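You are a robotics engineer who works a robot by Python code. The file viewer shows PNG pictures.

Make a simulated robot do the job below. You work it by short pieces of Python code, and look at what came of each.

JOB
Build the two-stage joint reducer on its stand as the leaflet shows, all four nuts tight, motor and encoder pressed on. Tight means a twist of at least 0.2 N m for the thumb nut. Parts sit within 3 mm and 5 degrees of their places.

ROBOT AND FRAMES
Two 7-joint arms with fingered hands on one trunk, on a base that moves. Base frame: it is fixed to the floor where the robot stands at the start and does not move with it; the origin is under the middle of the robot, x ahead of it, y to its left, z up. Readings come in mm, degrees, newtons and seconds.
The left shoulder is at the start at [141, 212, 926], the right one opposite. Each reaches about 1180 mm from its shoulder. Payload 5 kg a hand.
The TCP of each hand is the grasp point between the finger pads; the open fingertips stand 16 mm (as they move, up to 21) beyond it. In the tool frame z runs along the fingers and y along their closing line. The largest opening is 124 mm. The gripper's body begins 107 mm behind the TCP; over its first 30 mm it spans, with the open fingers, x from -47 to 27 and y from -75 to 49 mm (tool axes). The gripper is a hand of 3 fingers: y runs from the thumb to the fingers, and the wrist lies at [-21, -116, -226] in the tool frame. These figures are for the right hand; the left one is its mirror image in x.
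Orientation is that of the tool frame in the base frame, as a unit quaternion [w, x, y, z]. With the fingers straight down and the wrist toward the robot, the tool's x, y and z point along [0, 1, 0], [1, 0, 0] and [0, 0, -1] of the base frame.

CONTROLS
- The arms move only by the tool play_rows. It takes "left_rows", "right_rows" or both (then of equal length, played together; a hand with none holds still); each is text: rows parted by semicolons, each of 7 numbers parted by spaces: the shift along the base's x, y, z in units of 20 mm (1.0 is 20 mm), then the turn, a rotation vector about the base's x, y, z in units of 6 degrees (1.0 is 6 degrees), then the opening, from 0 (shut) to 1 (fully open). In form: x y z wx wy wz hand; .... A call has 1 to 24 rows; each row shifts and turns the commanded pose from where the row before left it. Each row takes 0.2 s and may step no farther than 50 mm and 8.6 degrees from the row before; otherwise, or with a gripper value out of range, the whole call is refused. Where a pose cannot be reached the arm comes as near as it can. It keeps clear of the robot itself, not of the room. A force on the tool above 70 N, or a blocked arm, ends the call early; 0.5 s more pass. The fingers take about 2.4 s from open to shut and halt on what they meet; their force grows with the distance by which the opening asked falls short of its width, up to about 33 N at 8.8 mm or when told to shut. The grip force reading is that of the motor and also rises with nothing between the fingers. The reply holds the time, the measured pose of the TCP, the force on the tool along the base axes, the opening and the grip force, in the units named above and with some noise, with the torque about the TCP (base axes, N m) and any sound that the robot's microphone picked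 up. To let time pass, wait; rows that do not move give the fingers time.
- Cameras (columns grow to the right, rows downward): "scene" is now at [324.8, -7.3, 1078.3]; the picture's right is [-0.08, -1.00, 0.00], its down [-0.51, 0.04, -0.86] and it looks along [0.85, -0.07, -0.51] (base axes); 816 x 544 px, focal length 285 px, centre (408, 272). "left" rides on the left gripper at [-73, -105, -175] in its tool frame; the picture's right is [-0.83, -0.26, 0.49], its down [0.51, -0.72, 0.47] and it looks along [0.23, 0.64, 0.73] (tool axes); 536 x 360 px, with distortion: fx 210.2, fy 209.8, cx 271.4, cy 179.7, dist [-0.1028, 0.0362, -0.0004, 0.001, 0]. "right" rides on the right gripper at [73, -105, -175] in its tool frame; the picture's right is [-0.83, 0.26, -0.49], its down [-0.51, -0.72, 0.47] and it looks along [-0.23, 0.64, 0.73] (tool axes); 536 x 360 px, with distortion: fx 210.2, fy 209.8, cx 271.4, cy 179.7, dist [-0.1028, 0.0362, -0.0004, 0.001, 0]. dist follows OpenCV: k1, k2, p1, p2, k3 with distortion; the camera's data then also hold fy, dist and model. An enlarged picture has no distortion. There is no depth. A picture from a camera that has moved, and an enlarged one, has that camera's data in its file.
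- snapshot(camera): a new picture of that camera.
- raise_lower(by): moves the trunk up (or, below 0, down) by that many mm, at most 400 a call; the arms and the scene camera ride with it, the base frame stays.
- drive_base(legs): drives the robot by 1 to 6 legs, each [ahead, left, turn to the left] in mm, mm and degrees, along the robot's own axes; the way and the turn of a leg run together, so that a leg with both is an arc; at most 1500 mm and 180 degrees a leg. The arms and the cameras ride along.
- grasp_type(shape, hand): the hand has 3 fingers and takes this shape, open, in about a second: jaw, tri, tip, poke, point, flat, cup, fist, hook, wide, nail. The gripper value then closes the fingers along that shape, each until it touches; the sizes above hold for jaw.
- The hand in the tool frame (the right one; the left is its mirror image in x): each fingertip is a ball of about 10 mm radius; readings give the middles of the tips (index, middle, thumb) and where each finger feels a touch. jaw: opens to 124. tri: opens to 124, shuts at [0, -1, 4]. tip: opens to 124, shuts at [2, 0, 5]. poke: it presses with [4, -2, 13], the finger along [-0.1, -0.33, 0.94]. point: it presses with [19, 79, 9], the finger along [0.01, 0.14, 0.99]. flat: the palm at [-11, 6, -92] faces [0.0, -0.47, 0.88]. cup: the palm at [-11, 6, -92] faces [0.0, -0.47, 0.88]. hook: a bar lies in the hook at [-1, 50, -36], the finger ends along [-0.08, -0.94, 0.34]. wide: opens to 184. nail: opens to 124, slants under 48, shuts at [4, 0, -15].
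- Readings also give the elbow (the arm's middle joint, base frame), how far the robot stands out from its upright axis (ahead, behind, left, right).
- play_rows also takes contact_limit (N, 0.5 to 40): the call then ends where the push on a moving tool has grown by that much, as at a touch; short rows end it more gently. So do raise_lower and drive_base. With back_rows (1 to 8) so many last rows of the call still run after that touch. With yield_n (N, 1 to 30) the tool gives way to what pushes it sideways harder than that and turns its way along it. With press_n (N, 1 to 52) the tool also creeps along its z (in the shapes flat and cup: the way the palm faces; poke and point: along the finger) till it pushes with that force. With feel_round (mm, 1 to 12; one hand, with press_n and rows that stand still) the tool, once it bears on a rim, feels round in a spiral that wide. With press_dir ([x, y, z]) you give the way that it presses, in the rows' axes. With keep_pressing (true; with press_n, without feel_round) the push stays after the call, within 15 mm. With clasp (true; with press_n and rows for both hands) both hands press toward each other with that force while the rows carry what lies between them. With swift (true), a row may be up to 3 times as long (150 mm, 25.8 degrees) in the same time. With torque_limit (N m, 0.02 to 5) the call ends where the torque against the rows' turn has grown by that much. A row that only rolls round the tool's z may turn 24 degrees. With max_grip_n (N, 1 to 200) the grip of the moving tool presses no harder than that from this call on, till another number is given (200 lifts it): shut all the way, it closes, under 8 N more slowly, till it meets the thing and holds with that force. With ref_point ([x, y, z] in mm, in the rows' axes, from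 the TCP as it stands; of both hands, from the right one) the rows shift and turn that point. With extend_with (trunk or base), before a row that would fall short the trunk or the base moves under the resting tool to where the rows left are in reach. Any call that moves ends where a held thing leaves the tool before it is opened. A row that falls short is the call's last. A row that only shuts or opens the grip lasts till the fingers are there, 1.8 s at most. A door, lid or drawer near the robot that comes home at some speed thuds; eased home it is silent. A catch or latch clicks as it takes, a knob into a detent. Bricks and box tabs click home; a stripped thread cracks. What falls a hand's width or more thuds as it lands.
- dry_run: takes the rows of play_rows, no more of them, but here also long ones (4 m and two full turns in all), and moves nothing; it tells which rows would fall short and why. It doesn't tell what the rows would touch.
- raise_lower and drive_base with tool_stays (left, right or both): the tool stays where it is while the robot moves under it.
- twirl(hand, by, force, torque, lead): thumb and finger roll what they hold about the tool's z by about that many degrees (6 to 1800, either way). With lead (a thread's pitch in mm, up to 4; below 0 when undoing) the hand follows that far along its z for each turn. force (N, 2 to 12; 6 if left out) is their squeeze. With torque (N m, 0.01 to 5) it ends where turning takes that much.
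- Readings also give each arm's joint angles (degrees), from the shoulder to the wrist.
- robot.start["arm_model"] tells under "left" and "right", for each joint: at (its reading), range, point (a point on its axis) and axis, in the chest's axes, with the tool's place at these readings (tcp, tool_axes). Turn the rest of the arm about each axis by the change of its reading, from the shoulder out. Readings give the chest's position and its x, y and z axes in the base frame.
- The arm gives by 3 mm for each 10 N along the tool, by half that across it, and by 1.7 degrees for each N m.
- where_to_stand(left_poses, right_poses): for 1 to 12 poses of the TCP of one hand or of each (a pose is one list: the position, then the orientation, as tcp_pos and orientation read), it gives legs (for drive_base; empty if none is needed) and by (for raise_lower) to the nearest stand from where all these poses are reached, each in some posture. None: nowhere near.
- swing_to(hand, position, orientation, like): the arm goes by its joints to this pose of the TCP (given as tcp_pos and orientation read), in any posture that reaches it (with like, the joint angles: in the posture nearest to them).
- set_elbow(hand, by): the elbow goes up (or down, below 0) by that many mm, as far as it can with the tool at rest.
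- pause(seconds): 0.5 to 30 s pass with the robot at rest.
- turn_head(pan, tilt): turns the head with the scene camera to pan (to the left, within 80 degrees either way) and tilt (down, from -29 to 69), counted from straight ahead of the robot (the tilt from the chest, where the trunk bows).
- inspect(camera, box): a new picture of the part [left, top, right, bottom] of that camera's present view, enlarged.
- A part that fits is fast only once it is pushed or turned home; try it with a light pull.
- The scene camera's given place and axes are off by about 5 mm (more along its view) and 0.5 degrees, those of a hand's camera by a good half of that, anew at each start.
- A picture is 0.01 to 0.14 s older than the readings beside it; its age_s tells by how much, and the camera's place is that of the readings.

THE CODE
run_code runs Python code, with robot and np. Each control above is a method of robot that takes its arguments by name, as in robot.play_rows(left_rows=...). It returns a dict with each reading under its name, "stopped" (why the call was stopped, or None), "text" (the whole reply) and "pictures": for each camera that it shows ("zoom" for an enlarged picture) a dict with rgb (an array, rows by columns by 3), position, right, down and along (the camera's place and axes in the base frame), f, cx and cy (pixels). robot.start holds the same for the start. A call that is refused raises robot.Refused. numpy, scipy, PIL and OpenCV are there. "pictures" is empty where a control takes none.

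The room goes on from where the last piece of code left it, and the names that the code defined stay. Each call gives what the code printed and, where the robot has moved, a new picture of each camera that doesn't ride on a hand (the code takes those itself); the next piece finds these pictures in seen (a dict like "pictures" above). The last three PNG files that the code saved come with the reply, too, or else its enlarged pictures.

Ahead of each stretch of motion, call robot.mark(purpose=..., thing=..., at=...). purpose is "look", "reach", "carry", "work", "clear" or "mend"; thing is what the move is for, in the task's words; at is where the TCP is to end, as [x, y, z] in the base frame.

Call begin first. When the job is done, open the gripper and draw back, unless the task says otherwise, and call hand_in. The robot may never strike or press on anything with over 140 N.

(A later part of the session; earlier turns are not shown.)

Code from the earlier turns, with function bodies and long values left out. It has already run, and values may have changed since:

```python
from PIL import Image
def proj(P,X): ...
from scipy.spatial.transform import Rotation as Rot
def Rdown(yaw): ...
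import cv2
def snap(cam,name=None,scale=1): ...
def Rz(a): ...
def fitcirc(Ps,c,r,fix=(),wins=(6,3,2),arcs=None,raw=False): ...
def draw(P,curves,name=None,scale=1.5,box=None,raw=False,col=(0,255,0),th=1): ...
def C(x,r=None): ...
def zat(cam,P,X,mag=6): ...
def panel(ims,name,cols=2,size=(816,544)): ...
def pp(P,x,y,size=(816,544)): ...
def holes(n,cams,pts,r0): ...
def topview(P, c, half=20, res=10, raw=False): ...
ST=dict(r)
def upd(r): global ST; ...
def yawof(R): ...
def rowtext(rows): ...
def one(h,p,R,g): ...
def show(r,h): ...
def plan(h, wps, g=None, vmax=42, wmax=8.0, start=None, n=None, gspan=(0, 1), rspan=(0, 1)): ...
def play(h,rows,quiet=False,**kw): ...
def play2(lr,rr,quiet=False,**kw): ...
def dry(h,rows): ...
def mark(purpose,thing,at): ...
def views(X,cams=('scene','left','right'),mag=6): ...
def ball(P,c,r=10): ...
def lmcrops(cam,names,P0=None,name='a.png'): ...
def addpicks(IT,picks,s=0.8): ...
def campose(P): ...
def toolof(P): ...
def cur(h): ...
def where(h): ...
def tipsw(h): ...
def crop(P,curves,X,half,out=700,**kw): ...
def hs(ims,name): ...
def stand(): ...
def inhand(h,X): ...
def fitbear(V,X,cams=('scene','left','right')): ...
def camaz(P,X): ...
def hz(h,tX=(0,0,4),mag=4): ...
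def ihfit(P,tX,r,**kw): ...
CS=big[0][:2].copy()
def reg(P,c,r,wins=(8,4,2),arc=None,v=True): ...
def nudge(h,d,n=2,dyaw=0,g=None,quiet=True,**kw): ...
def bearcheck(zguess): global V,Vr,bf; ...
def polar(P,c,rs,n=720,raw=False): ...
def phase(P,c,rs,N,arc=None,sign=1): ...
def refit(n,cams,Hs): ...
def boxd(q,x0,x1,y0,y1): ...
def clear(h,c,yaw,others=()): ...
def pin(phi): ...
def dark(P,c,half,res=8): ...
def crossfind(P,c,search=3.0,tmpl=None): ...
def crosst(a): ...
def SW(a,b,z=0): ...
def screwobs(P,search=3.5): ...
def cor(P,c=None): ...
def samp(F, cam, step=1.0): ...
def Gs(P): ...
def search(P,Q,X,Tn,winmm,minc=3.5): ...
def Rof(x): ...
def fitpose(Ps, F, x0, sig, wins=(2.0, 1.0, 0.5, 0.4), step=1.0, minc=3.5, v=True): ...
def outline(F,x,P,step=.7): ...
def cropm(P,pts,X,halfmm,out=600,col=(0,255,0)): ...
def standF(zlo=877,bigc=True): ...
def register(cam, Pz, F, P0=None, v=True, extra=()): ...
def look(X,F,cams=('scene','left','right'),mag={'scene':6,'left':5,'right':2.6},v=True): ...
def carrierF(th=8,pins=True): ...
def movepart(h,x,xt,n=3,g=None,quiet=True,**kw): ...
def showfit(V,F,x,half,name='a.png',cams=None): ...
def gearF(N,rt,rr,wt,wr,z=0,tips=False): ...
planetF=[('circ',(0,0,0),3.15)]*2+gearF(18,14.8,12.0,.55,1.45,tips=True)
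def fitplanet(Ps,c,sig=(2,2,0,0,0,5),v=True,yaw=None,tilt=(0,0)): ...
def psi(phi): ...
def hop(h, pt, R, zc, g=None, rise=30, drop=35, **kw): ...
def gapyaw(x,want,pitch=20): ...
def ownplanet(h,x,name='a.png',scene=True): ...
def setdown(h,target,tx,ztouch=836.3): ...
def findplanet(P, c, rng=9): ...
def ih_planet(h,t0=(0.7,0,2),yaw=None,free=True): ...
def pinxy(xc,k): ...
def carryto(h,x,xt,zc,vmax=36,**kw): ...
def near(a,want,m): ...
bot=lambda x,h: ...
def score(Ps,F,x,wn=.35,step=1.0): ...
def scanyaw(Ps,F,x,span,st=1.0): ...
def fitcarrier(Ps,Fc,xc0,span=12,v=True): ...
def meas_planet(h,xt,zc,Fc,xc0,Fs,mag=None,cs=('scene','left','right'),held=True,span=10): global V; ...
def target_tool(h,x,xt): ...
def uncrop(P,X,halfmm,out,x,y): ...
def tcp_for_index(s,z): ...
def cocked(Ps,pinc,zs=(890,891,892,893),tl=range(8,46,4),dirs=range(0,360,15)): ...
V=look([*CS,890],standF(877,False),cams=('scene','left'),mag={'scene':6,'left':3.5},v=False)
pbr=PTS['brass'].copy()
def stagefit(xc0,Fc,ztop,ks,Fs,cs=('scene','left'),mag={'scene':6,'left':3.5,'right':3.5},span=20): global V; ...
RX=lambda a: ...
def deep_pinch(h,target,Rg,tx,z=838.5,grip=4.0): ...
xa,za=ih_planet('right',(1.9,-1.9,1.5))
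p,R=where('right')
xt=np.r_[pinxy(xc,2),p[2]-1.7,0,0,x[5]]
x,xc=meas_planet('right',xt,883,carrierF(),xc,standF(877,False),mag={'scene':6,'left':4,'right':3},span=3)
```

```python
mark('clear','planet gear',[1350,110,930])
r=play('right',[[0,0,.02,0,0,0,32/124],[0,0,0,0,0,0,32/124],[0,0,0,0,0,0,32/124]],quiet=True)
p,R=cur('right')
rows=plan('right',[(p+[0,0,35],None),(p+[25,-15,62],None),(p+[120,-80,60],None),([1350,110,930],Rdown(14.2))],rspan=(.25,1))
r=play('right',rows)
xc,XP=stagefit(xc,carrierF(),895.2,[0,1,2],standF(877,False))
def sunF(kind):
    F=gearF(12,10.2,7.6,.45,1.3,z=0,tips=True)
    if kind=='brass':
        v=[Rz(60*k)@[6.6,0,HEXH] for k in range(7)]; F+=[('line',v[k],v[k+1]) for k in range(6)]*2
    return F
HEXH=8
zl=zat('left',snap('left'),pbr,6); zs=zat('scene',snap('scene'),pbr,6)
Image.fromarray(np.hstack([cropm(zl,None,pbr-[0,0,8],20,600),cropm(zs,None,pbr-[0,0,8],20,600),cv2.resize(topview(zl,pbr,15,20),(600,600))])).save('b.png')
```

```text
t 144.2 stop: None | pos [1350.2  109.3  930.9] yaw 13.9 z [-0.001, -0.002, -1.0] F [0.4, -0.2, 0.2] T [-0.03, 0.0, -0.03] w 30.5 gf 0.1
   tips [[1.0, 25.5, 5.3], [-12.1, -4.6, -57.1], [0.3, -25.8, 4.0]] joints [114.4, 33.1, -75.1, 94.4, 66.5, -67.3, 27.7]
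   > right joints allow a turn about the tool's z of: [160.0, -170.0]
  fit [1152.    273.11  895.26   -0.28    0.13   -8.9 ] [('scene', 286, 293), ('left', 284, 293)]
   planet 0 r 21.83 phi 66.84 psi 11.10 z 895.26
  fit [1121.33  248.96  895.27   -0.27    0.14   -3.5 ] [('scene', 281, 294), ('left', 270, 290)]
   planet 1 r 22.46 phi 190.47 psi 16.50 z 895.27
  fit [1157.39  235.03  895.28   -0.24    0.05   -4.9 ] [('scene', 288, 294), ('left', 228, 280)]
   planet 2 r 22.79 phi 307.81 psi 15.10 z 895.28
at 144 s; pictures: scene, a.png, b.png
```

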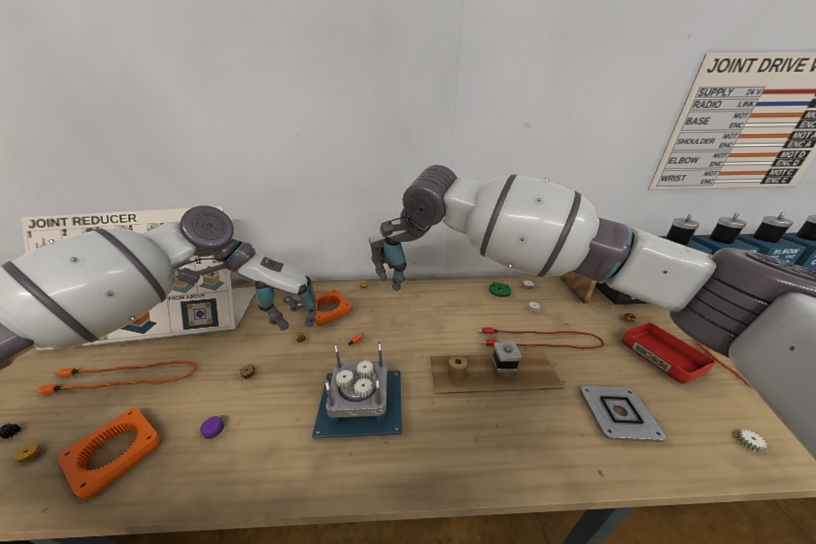

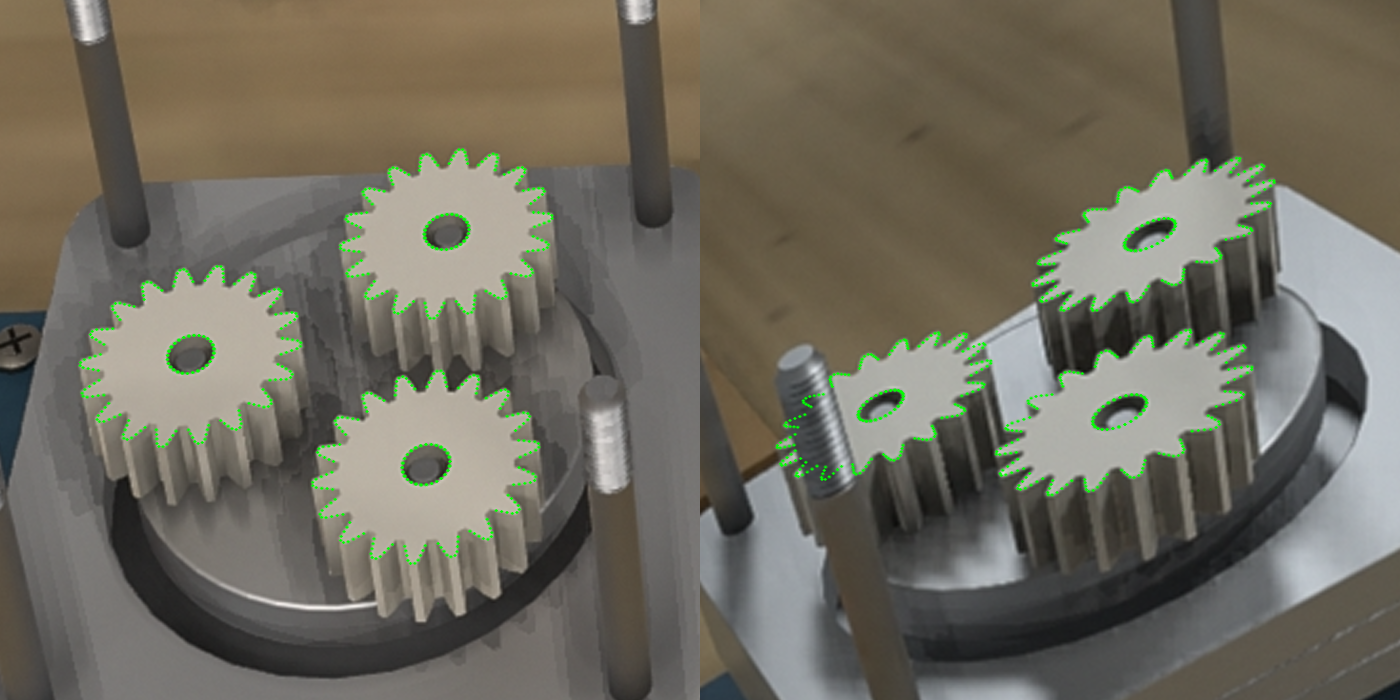

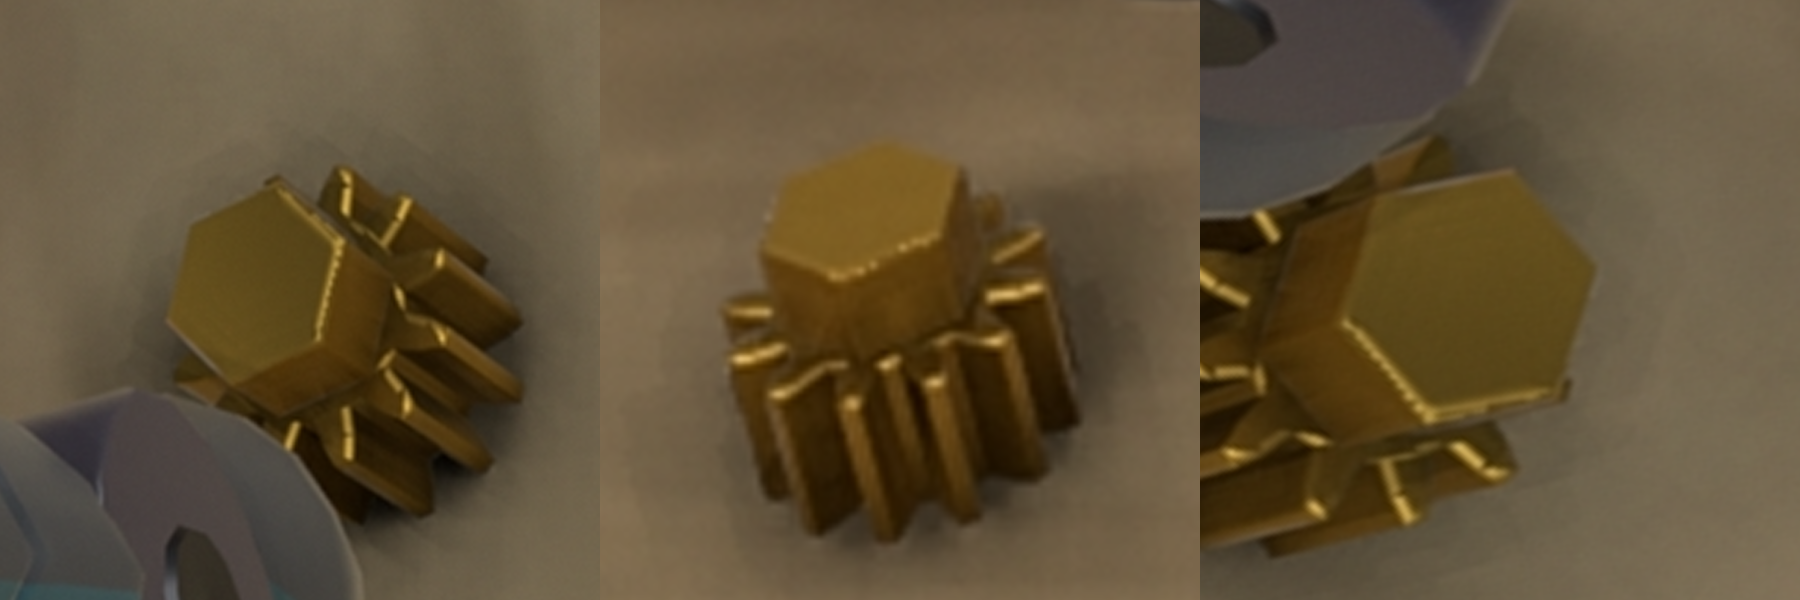

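```python
def hexF(R_=6.5,z=0):
    v=[Rz(60*k)@[R_,0,z] for k in range(7)]; return [('line',v[k],v[k+1]) for k in range(6)]
xs=fitpose([zs],hexF(),[*pbr[:2],843.5,0,0,42.4],[2,2,0,0,0,5],wins=(2,1,.5),step=.4)
xh=fitpose([zl],hexF(),[pbr[0]-.3,pbr[1]-3.5,843.5,0,0,42.4],[2,2,0,0,0,5],wins=(2,1,.5),step=.4)
def toothlines(N,r_,z0,z1,w=.5):
    return [('line',Rz(360*k/N)@[r_,s*w,z0],Rz(360*k/N)@[r_,s*w,z1]) for k in range(N) for s in (1,-1)]
sc=[(score([zl],gearF(12,10.3,7.8,.45,1.3,z=-8,tips=True),np.r_[xh[:5],xh[5]+d],wn=.25,step=.4),d) for d in np.arange(0,30,1.)]; print(sorted(sc)[::-1][:4])
DT=sorted(sc)[-1][1]
def rotF(F,a): return [(f[0],Rz(a)@np.array(f[1],float),Rz(a)@np.array(f[2],float)) for f in F]
brassF=hexF()*2+rotF(gearF(12,10.3,7.8,.45,1.3,z=-8,tips=True),DT)
hs([cropm(zl,outline(brassF,xh,zl,.4),xh[:3]-[0,0,8],20,600),cropm(zs,outline(brassF,xs,zs,.4),xs[:3]-[0,0,8],20,600)],'b.png')
print(inhand('left',xh[:3]))
```

```text
fit [1358.43  334.91  843.5     0.      0.     42.25] [('scene', 79, 96)]
  fit [1359.16  332.71  843.5     0.      0.     38.59] [('left', 18, 23)]
[(np.float64(510.69486753868273), np.float64(17.0)), (np.float64(509.65670739849077), np.float64(16.0)), (np.float64(498.7030660352429), np.float64(15.0)), (np.float64(494.178028680544), np.float64(18.0))]
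[ 1.11  1.07 29.09]
at 144 s; pictures: b.png
```

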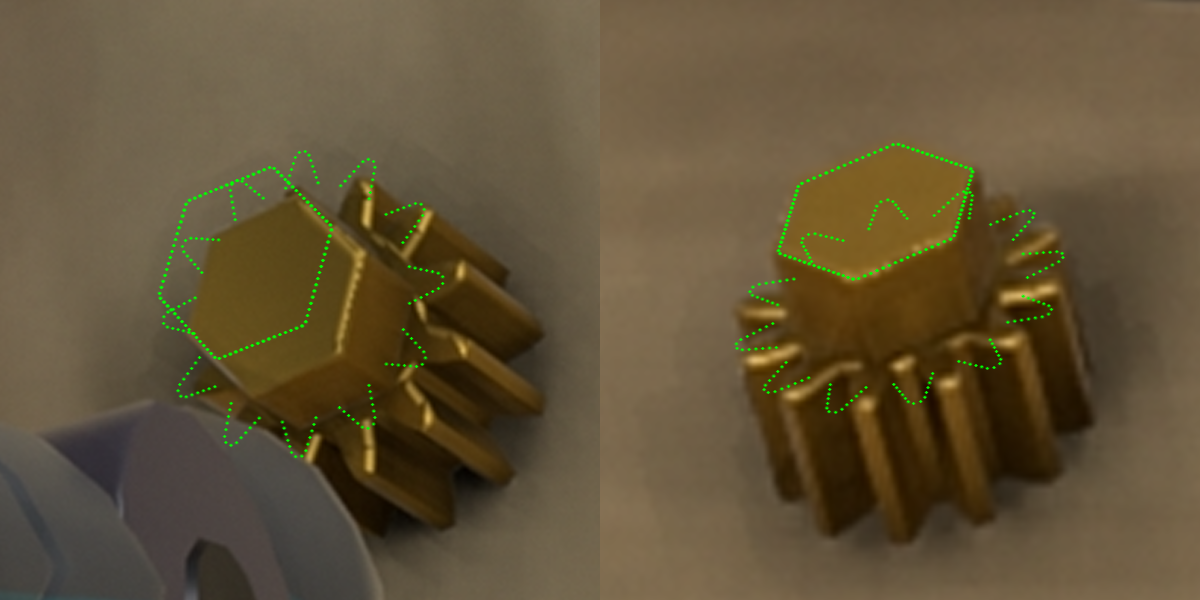

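```python
def coarse(Ps,F,x,rxy=4,sxy=.8,yaws=(0,),rz=(0,),wn=.5,step=.8):
    g=np.arange(-rxy,rxy+.01,sxy); best=(-1,None)
    for dz in rz:
        for dy in yaws:
            for a in g:
                for b in g:
                    xx=np.array(x,float)+[a,b,dz,0,0,dy]; s=score(Ps,F,xx,wn,step)
                    if s>best[0]: best=(s,xx)
    return best[1]
xh=fitpose([zl],hexF(),coarse([zl],hexF(),xs),[2,2,0,0,0,5],wins=(1,.5),step=.4)
sc=[(round(score([zl],gearF(12,10.3,7.8,.45,1.3,z=-8,tips=True),np.r_[xh[:5],xh[5]+d],wn=.25,step=.4)+score([zs],gearF(12,10.3,7.8,.45,1.3,z=-8,tips=True),np.r_[xs[:5],xs[5]+d],wn=.25,step=.4)),d) for d in np.arange(0,30,1.)]; print(sorted(sc)[::-1][:4])
DT=sorted(sc)[-1][1]; brassF=hexF()*2+rotF(gearF(12,10.3,7.8,.45,1.3,z=-8,tips=True),DT)
hs([cropm(zl,outline(brassF,xh,zl,.4),xh[:3]-[0,0,8],20,600),cropm(zs,outline(brassF,xs,zs,.4),xs[:3]-[0,0,8],20,600)],'b.png')
print(inhand('left',xh[:3])); where('left'); print(ST['left_tcp_pos'])
```

```text
fit [1359.01  336.07  843.5     0.      0.     40.83] [('left', 79, 96)]
[(1562, np.float64(1.0)), (1546, np.float64(0.0)), (1528, np.float64(2.0)), (1526, np.float64(29.0))]
[ 0.1  -2.13 28.99]
left tool [1358.67  334.98  872.54] yaw -105.10 z [-0.0107, -0.0324, -0.9994]
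[1358.7, 334.6, 872.7]
at 144 s; pictures: b.png
```

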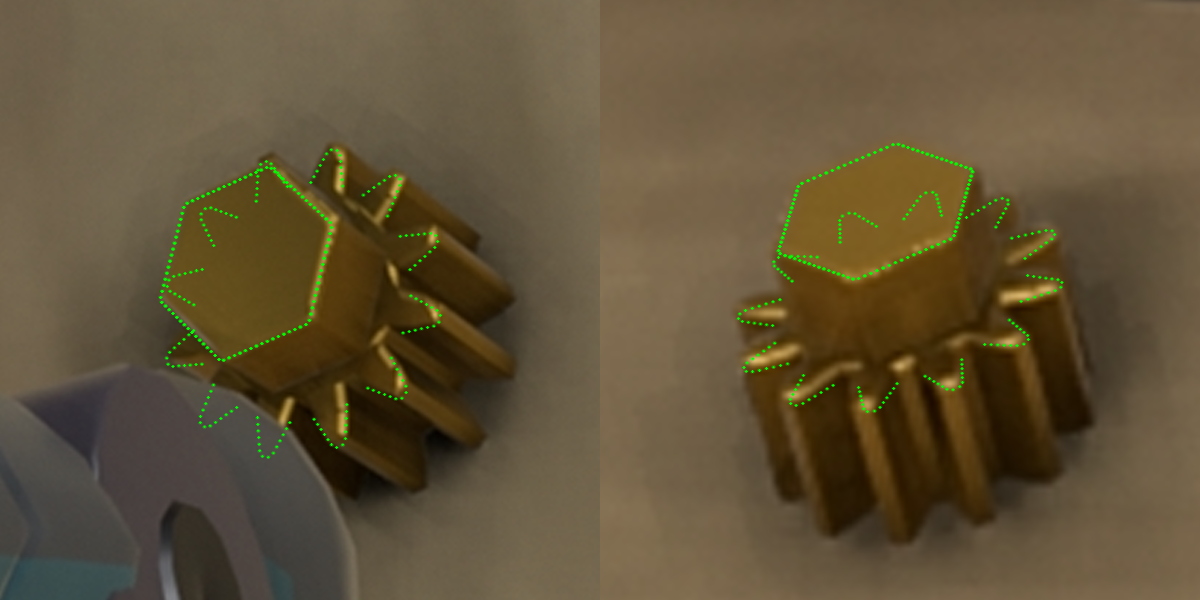

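```python
brassF=hexF()*2+gearF(12,10.3,7.8,.45,1.3,z=-8,tips=True)
Rg=Rdown(-85.5)@RX(-2)
r=deep_pinch('left',xh,Rg,(-1.2,-1.5),z=839.5,grip=4.5)
def ih(h,F,t0,yaw,rxy=3,mag=5,free=True,yaws=(-6,-3,0,3,6)):
    P0=snap(h); p,R=toolof(P0); c=p+R@np.array(t0,float); z=zat(h,P0,c,mag)
    x=coarse([z],F,np.r_[c,0,0,yaw],rxy,yaws=yaws)
    x=fitpose([z],F,x,(2,2,1.5 if free else 0,4 if free else 0,4 if free else 0,5),wins=(1,.6,.4),step=.4)
    print('in tool',R.T@(x[:3]-p),'yaw rel %.1f'%(x[5]-yawof(R)),'px',proj(cor(z),x[:3]),ST.get(h+'_touch')); return x,z
xa,za=ih('left',brassF,(-1,-1.5,-6.5),41.5)
mark('carry','brass sun gear',[*CS,909])
r=play('left',[[0,0,v/20,0,0,0,0] for v in (1.5,2.5,4)],quiet=True); xa,zb=ih('left',brassF,(-1,-1.5,-6.5),xa[5],yaws=(0,))
r=play('left',[[0,0,v/20,0,0,0,0] for v in (2,3,3)],quiet=True); xa,zc=ih('left',brassF,(-1,-1.5,-6.5),xa[5],yaws=(0,))
hs([cv2.resize(z['rgb'][60:300,150:390],(500,500),interpolation=cv2.INTER_CUBIC) for z in (za,zb,zc)],'a.png')
hs([cropm(zc,outline(brassF,xa,zc,.4),xa[:3]-[0,0,8],25),cropm(zat('scene',snap('scene'),xa[:3],6),None,xa[:3]-[0,0,8],35)],'b.png')
```

```text
t 146.6 stop: None | pos [1361.1  334.5  840.3] yaw -85.5 z [0.009, -0.032, -0.999] F [-0.3, -0.4, 0.1] T [-0.02, -0.01, -0.01] w 14.6 gf 2.3
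   tips [[-3.4, 13.3, 5.4], [12.2, -5.2, -61.1], [0.2, -19.7, 3.0]] joints [100.7, 54.3, -67.8, 96.2, 96.2, -60.3, -31.4]
   > left_mean force: [0.08, -0.1, 0.06]
   > left_touch: [[-2.8, 5.0, 6.6], -, [-2.6, -10.3, 6.9]]
   > right_mean force: [0.06, -0.3, -0.08]
   > left joints allow a turn about the tool's z of: [150.0, -180.0]
t 147.6 stop: None | pos [1361.2  334.9  837.6] yaw -85.5 z [0.009, -0.032, -0.999] F [-0.2, 0.3, 4.7] T [0.1, 0.01, 0.0] w 13.1 gf 2.2
   tips [[-3.0, 14.0, 5.1], [12.0, -4.0, -62.2], [0.3, -18.9, 3.4]] joints [100.5, 54.2, -67.8, 96.0, 96.1, -60.1, -31.5]
   > left_mean force: [0.32, -0.21, 2.8]
   > left_touch: [[-3.3, 6.8, 5.2], -, [-2.7, -16.8, 10.0]]
   > right_mean force: [0.09, 0.15, 0.23]
   > left joints allow a turn about the tool's z of: [150.0, -180.0]
t 148.3 stop: None | pos [1361.5  335.1  837.3] yaw -85.5 z [0.009, -0.03, -1.0] F [1.0, 0.6, 3.3] T [0.09, 0.02, -0.05] w 15.4 gf 4.3
   tips [[-2.8, 14.3, 4.9], [12.1, -4.0, -66.5], [0.3, -18.9, 3.4]] joints [100.5, 54.2, -67.8, 96.0, 96.0, -60.2, -31.5]
   > left_mean force: [0.79, 0.43, 4.57]
   > left_touch: [[-3.6, 6.8, 4.7], -, [-4.1, -16.8, 10.2]]
   > right_mean force: [0.12, 0.28, -0.36]
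   > left joints allow a turn about the tool's z of: [150.0, -180.0]
  fit [1356.65  339.53  842.96   -1.03    2.24   40.11] [('left', 244, 278)]
in tool [-3.65 -3.86 -6.01] yaw rel 125.8 px [283.85 179.8 ] [[-3.6, 6.8, 4.7], None, [-4.1, -16.8, 10.2]]
  fit [1355.07  338.42  849.69   -2.54    2.54   43.1 ] [('left', 240, 274)]
in tool [-4.17 -4.18 -6.01] yaw rel 128.8 px [286.44 179.95] [[-4.0, 6.2, 4.5], None, [-2.8, -10.7, 4.3]]
  fit [1355.61  337.24  857.28   -2.9     3.61   43.77] [('left', 253, 282)]
in tool [-4.59 -4.93 -7.15] yaw rel 129.4 px [286.34 180.41] [[-4.4, 5.6, 4.9], None, [-3.2, -10.1, 3.8]]
at 150 s; pictures: scene, a.png, b.png
```

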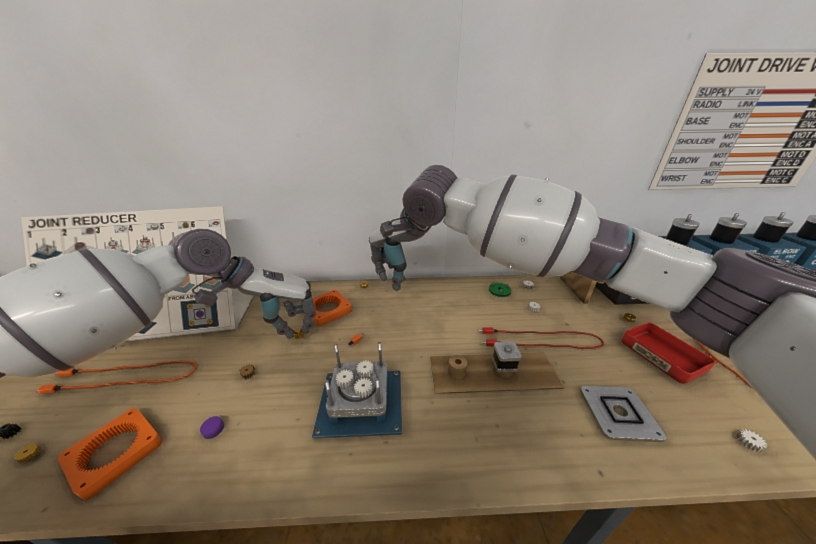

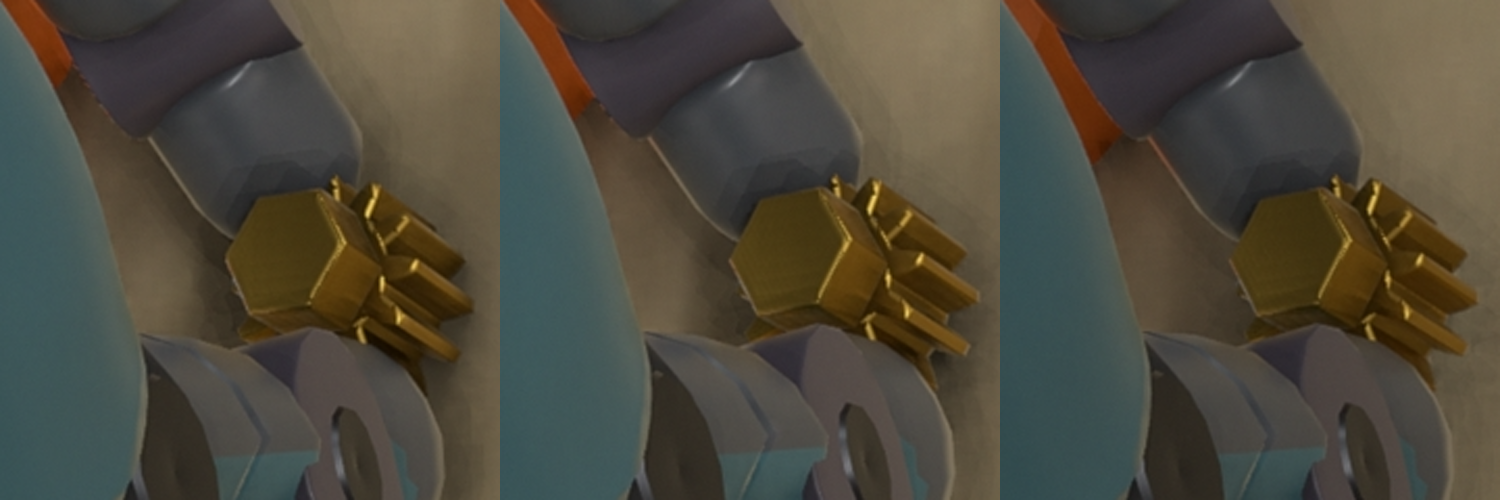

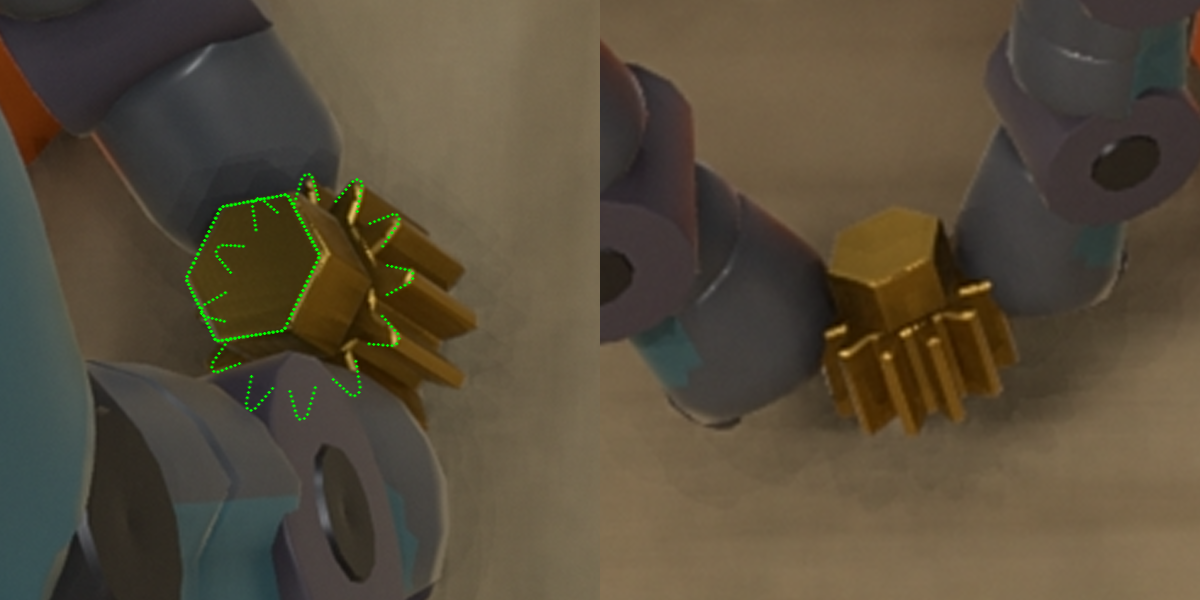

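```python
cP=np.mean([x[:2] for x in XP],0); print(cP)
xt=np.array([*cP,895.3+20.3+6,0,0,75])
r=carryto('left',xa,xt,962); show(r,'left')
def meas(h,F,xt,ctr,Fs,cs,mag,half=40,rxy=3,extra=(),sig=(2,2,2,4,4,5),yaws=(-4,0,4),rz=(0,)):
    global V
    V=look(ctr,Fs,cams=cs,mag=mag,v=False); Ps=[V[c] for c in cs]
    x=coarse([V[h]],F,xt,rxy,yaws=yaws)
    if len(cs)>1:
        Q=cor(V[h]); d=x[:3]-Q['position']; d/=abs(d[2])
        x=max([np.r_[x[:3]+d*k,x[3:]] for k in np.arange(-4,4.1,.5)],key=lambda y:score(Ps,F,y,.4,.8))
    x=fitpose(Ps,F,x,sig,wins=(1,.7,.5,.4),step=.5)
    hs([cropm(V[c],np.vstack([outline(F,x,V[c],.6)]+[outline(f,y,V[c],1.2) for f,y in extra]),ctr,half,700 if len(cs)<3 else 600) for c in cs],'a.png')
    return x
x=meas('left',brassF,xt,[*cP,905],standF(877,False),('scene','left'),{'scene':6,'left':3.5},extra=[(planetF,y) for y in XP])
print('off',bot(x,20.3)[:2]-cP,'bottom z',bot(x,20.3)[2])
```

```text
[1143.57  252.37]
rows 15 to [1150.54  251.39  914.75] yaw -54.4
t 153.6 stop: None | pos [1151.8  254.3  915.5] yaw -54.5 z [0.052, 0.046, -0.998] F [-0.7, -0.7, -0.7] T [-0.02, 0.01, 0.01] w 14.9 gf 4.5
   tips [[-2.8, 14.3, 4.9], [12.1, -4.1, -67.2], [0.3, -19.7, 3.2]] joints [108.7, 50.2, -72.9, 133.3, 57.9, -77.6, 46.0]
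   > left_touch: [[-4.1, 6.0, 4.7], -, [-3.0, -10.1, 4.2]]
   > left joints allow a turn about the tool's z of: [130.0, -110.0]
  fit [1141.37  250.82  920.5    -1.31    0.81   80.48] [('scene', 88, 165), ('left', 73, 174)]
off [-2.49 -2.02] bottom z 900.2068014783804
at 154 s; pictures: scene, a.png
```

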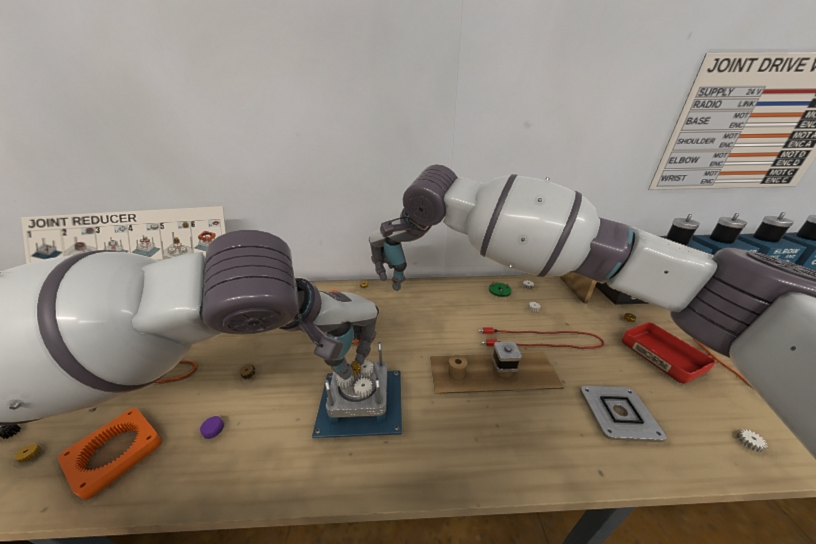

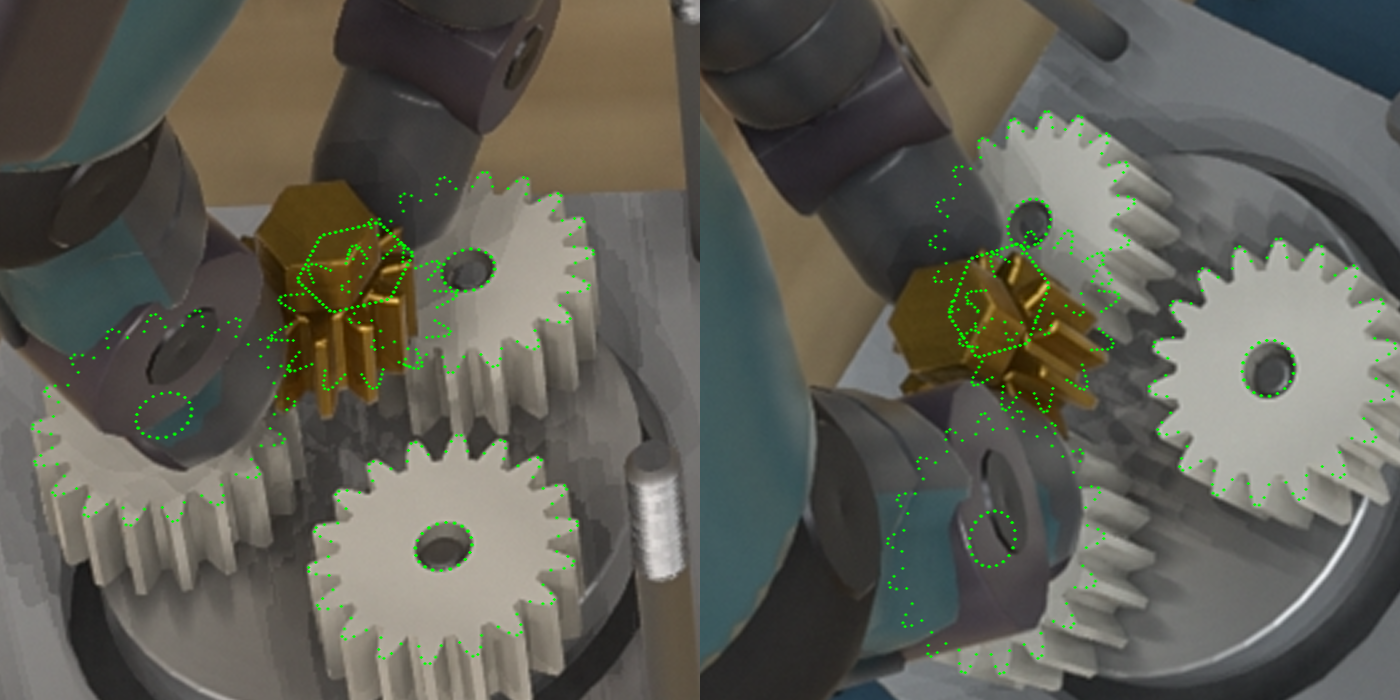

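```python
def x_of(p,R):
    n=R[:,2]; ax=np.cross([0,0,1.],n); s=np.linalg.norm(ax); rv=ax/s*np.arcsin(min(s,1)) if s>1e-9 else np.zeros(3)
    Y=Rot.from_rotvec(-rv).as_matrix()@R; return np.r_[p,np.degrees(rv[:2]),np.degrees(np.arctan2(Y[1,0],Y[0,0]))]
def tool_reg(P):
    p,R=toolof(P); d=P.get('dc'); 
    if d is None: return p,R
    c=np.array(P['position']); Rd=Rot.from_rotvec(np.radians(d[3:])).as_matrix(); return c+d[:3]+Rd@(p-c),Rd@R
def to_hand(P,x): p,R=tool_reg(P); return R.T@(x[:3]-p),R.T@Rof(x)
def from_hand(P,H): p,R=tool_reg(P); return x_of(p+R@H[0],R@H[1])
HELD={}
def meas(h,F,ctr,Fs,cs,mag,half=40,rxy=1.6,extra=(),sig=(2,2,2,4,4,5),yaws=(0,),name='a.png',wins=(1,.7,.5,.4),step=.5):
    global V
    V=look(ctr,Fs,cams=cs,mag=mag,v=False); Ps=[V[c] for c in cs]
    x=from_hand(V[h],HELD[h])
    if rxy: x=coarse([V[h]],F,x,rxy,yaws=yaws)
    if len(cs)>1:
        Q=cor(V[h]); d=x[:3]-Q['position']; d/=abs(d[2])
        x=max([np.r_[x[:3]+d*k,x[3:]] for k in np.arange(-3,3.1,.5)],key=lambda y:score(Ps,F,y,.4,.8))
    x=fitpose(Ps,F,x,sig,wins=wins,step=step); HELD[h]=to_hand(V[h],x); print('  in hand',HELD[h][0],'dc',V[h]['dc'][:3])
    hs([cropm(V[c],np.vstack([outline(F,x,V[c],.6)]+[outline(f,y,V[c],1.2) for f,y in extra]),ctr,half,700 if len(cs)<3 else 600) for c in cs],name)
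    return x
HELD['left']=to_hand(zc,xa)
x=meas('left',brassF,[*cP,908],standF(877,False),('scene','left'),{'scene':6,'left':3.5},half=30,extra=[(planetF,y) for y in XP],yaws=(-3,0,3))
print('off',bot(x,20.3)[:2]-cP,'bottom z',bot(x,20.3)[2])
```

```text
fit [1147.13  253.66  922.73    0.45   -2.52   74.19] [('scene', 157, 224), ('left', 167, 236)]
  in hand [-3.89 -3.4  -4.88] dc [1.53 0.54 2.96]
off [4.45 1.46] bottom z 902.4547327649702
at 154 s; pictures: a.png
```

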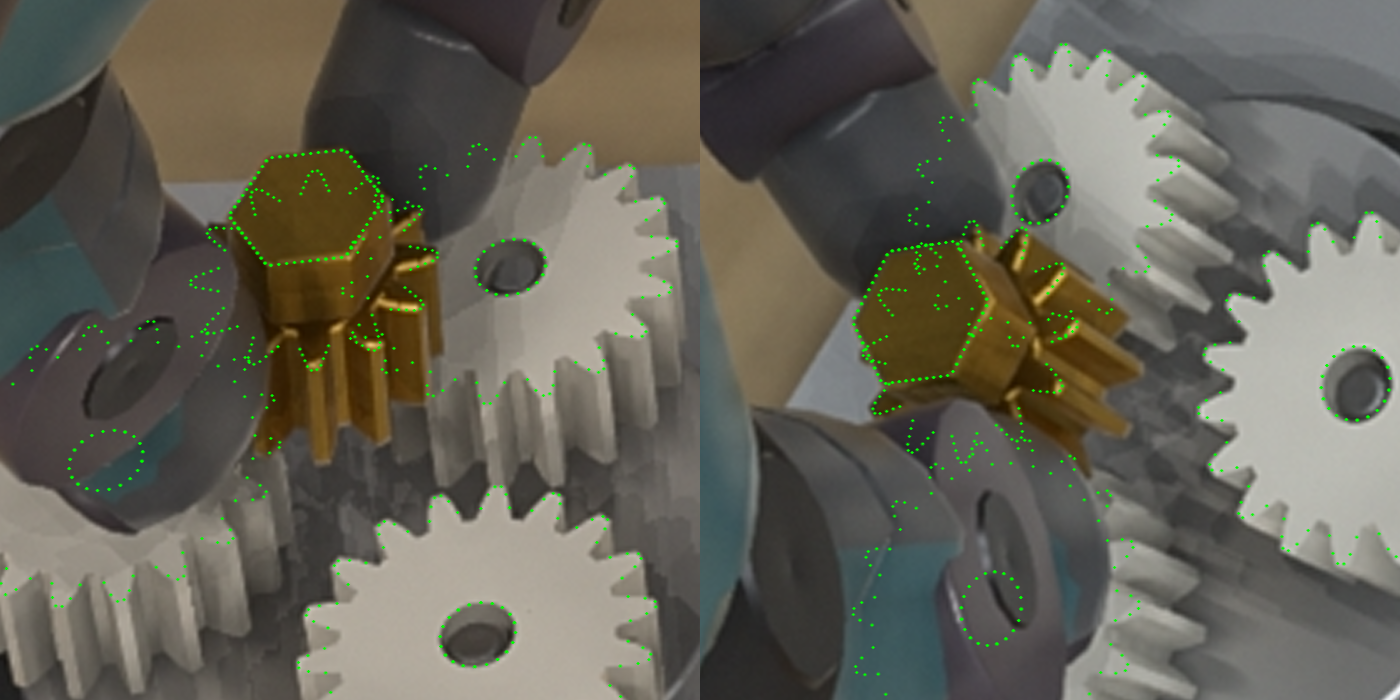

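```python
xt=np.array([*cP,895.3+20.3+1.8,0,0,75])
r=movepart('left',x,xt,n=3)
x=meas('left',brassF,[*cP,905],standF(877,False),('scene','left'),{'scene':6,'left':3.5},half=30,extra=[(planetF,y) for y in XP])
print('off',bot(x,20.3)[:2]-cP,'top off',x[:2]-cP,'bottom z',bot(x,20.3)[2],ST.get('left_touch'))
```

```text
fit [1143.53  251.9   916.01    1.35    0.84   76.43] [('scene', 169, 221), ('left', 165, 238)]
  in hand [-3.78 -3.22 -4.65] dc [1.83 0.97 3.04]
off [-0.34  0.01] top off [-0.04 -0.47] bottom z 895.7144734983784 [[-3.5, 5.8, 4.9], None, [-3.4, -9.5, 4.3]]
at 155 s; pictures: scene, a.png
```

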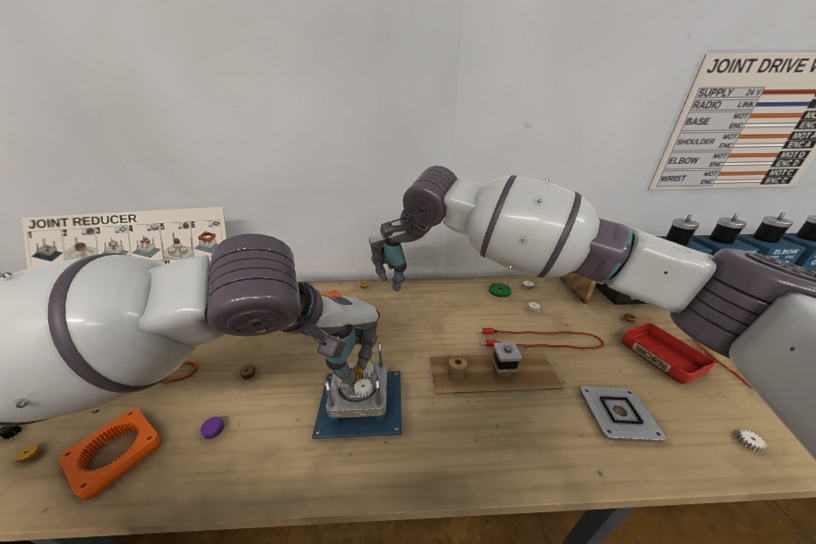

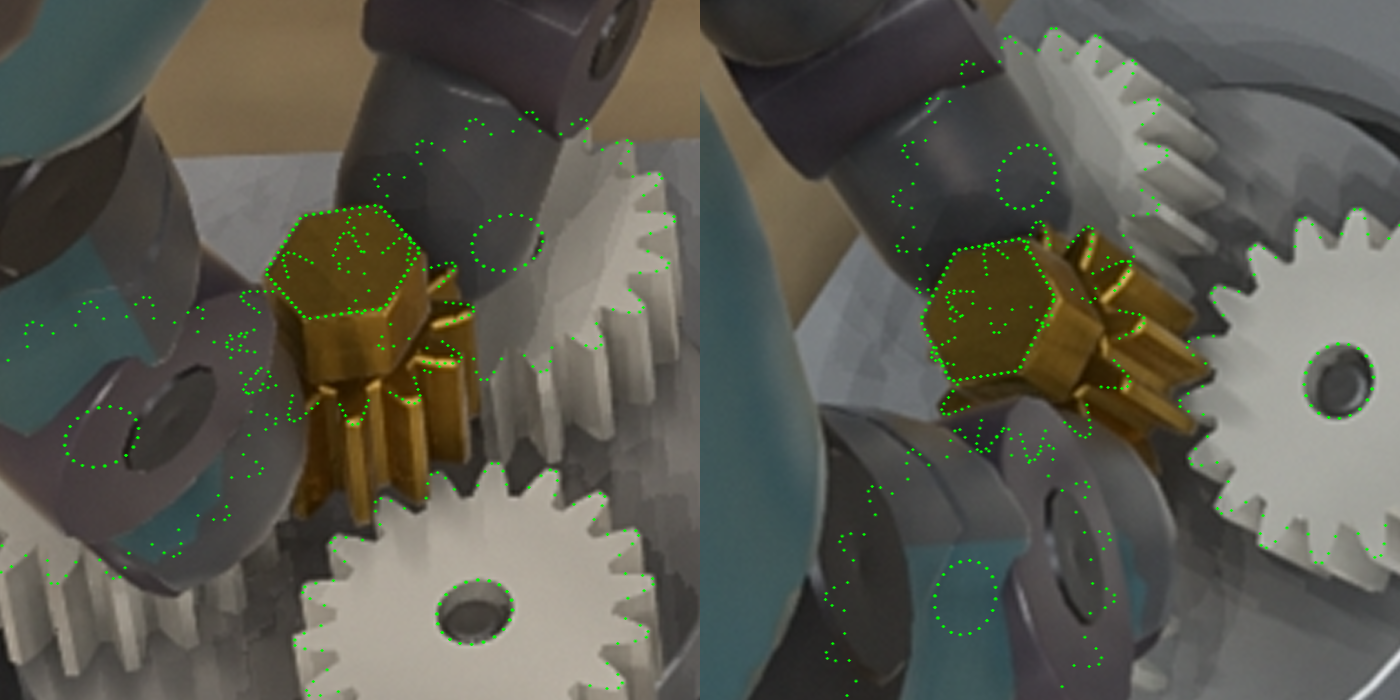

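```python
r=nudge('left',[0,0,-5],n=5,contact_limit=1.8,quiet=False)
x=meas('left',brassF,[*cP,903],standF(877,False),('scene','left'),{'scene':6,'left':3.5},half=30)
print('off',bot(x,20.3)[:2]-cP,'top off',x[:2]-cP,'bottom z',bot(x,20.3)[2],ST.get('left_touch'))
```

```text
t 155.5 stop: stopped in row 3 (left hand): the force on the tool changed by as much as was asked; the commanded pose now lies on the row's line, as far along as the tool got | pos [1147.8  250.3  909.4] yaw -53.5 z [0.01, 0.041, -0.999] F [-0.8, 0.3, 0.0] T [-0.06, -0.03, 0.0] w 15.0 gf 4.2
   tips [[-2.8, 14.3, 4.9], [12.1, -4.1, -67.2], [0.3, -19.7, 3.2]] joints [108.3, 50.1, -73.3, 132.7, 59.1, -77.0, 47.2]
   > left_touch: [[-4.5, 7.5, 7.0], -, [-3.3, -10.3, 3.5]]
   > left joints allow a turn about the tool's z of: [130.0, -110.0]
   > stopped in row 3 (left hand): the force on the tool changed by as much as was asked; the commanded pose now lies on the row's line, as far along as the tool got
  fit [1143.34  252.03  915.71    1.53    0.53   76.37] [('scene', 161, 222), ('left', 178, 237)]
  in hand [-3.77 -3.24 -4.54] dc [1.87 1.02 3.18]
off [-0.42  0.21] top off [-0.23 -0.34] bottom z 895.4172514636167 [[-4.5, 7.5, 7.0], None, [-3.3, -10.3, 3.5]]
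at 156 s; pictures: scene, a.png
```

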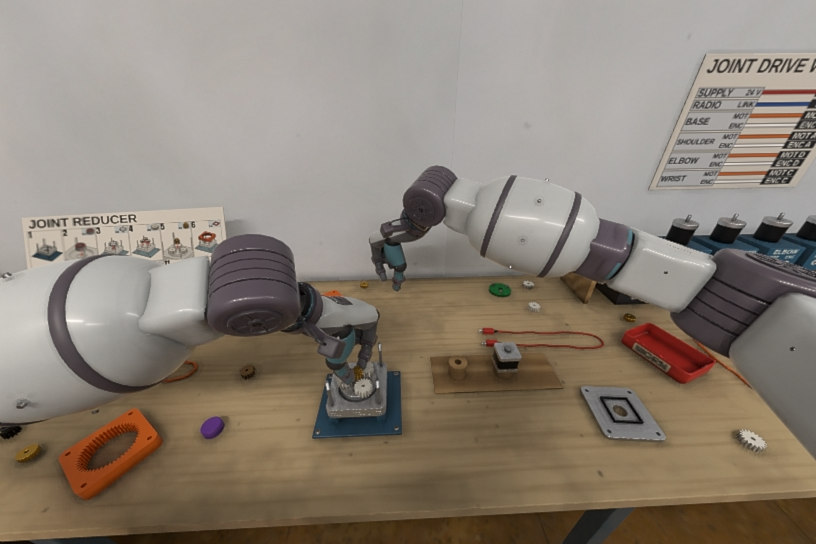

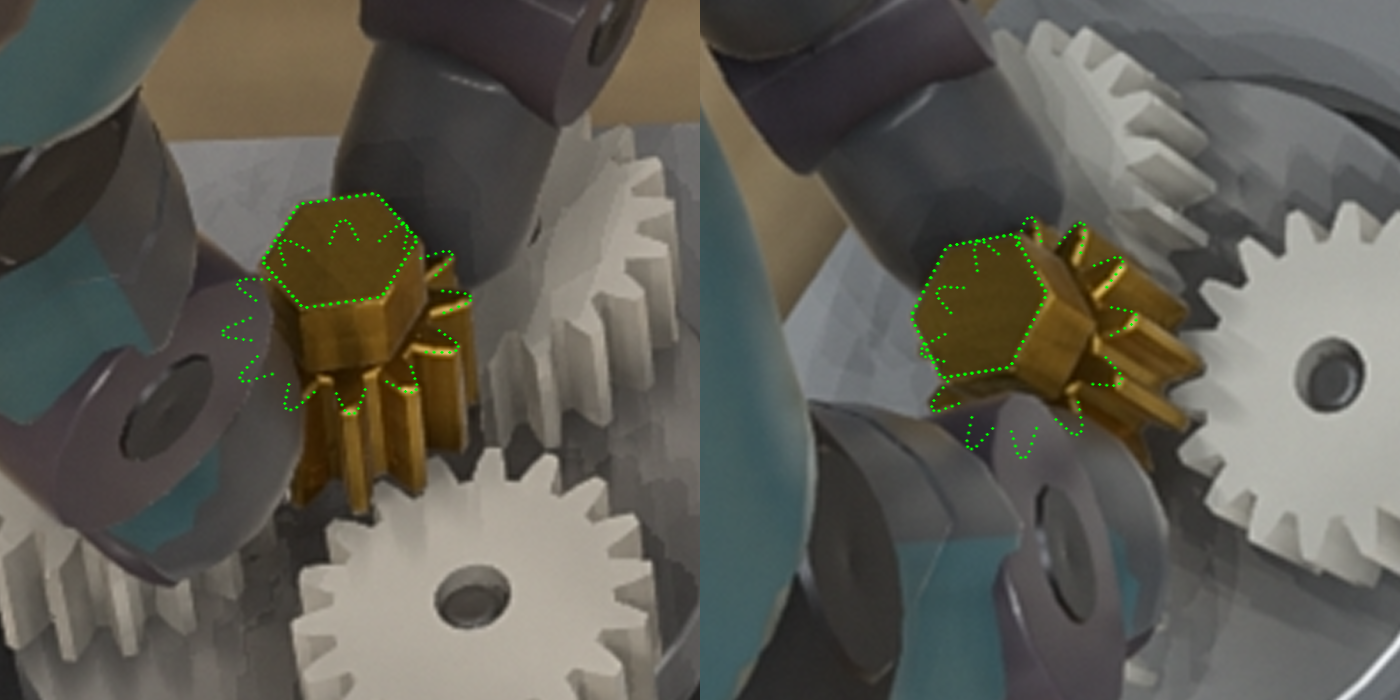

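```python
mark('clear','brass sun gear',[1148,250,930])
g=25/124
r=play('left',[[0,0,0,0,0,0,g]]*3+[[0,0,.25,0,0,0,g],[0,0,.6,0,0,0,g]])
V=look([*CS,895],standF(877,False),cams=('scene','left'),mag={'scene':6,'left':3.5},v=False)
hs([cropm(V[c],None,[*cP,897],40,700) for c in ('scene','left')],'a.png')
```

```text
t 157.8 stop: None | pos [1147.5  254.5  924.7] yaw -53.5 z [0.01, 0.041, -0.999] F [-0.7, 0.4, -0.1] T [-0.03, 0.03, 0.01] w 27.3 gf 0.1
   tips [[-1.9, 22.6, 5.3], [12.9, -4.1, -56.8], [-0.4, -22.6, 3.1]] joints [109.4, 50.0, -72.1, 132.7, 61.1, -78.1, 46.9]
   > left joints allow a turn about the tool's z of: [130.0, -140.0]
at 158 s; pictures: scene, a.png
```

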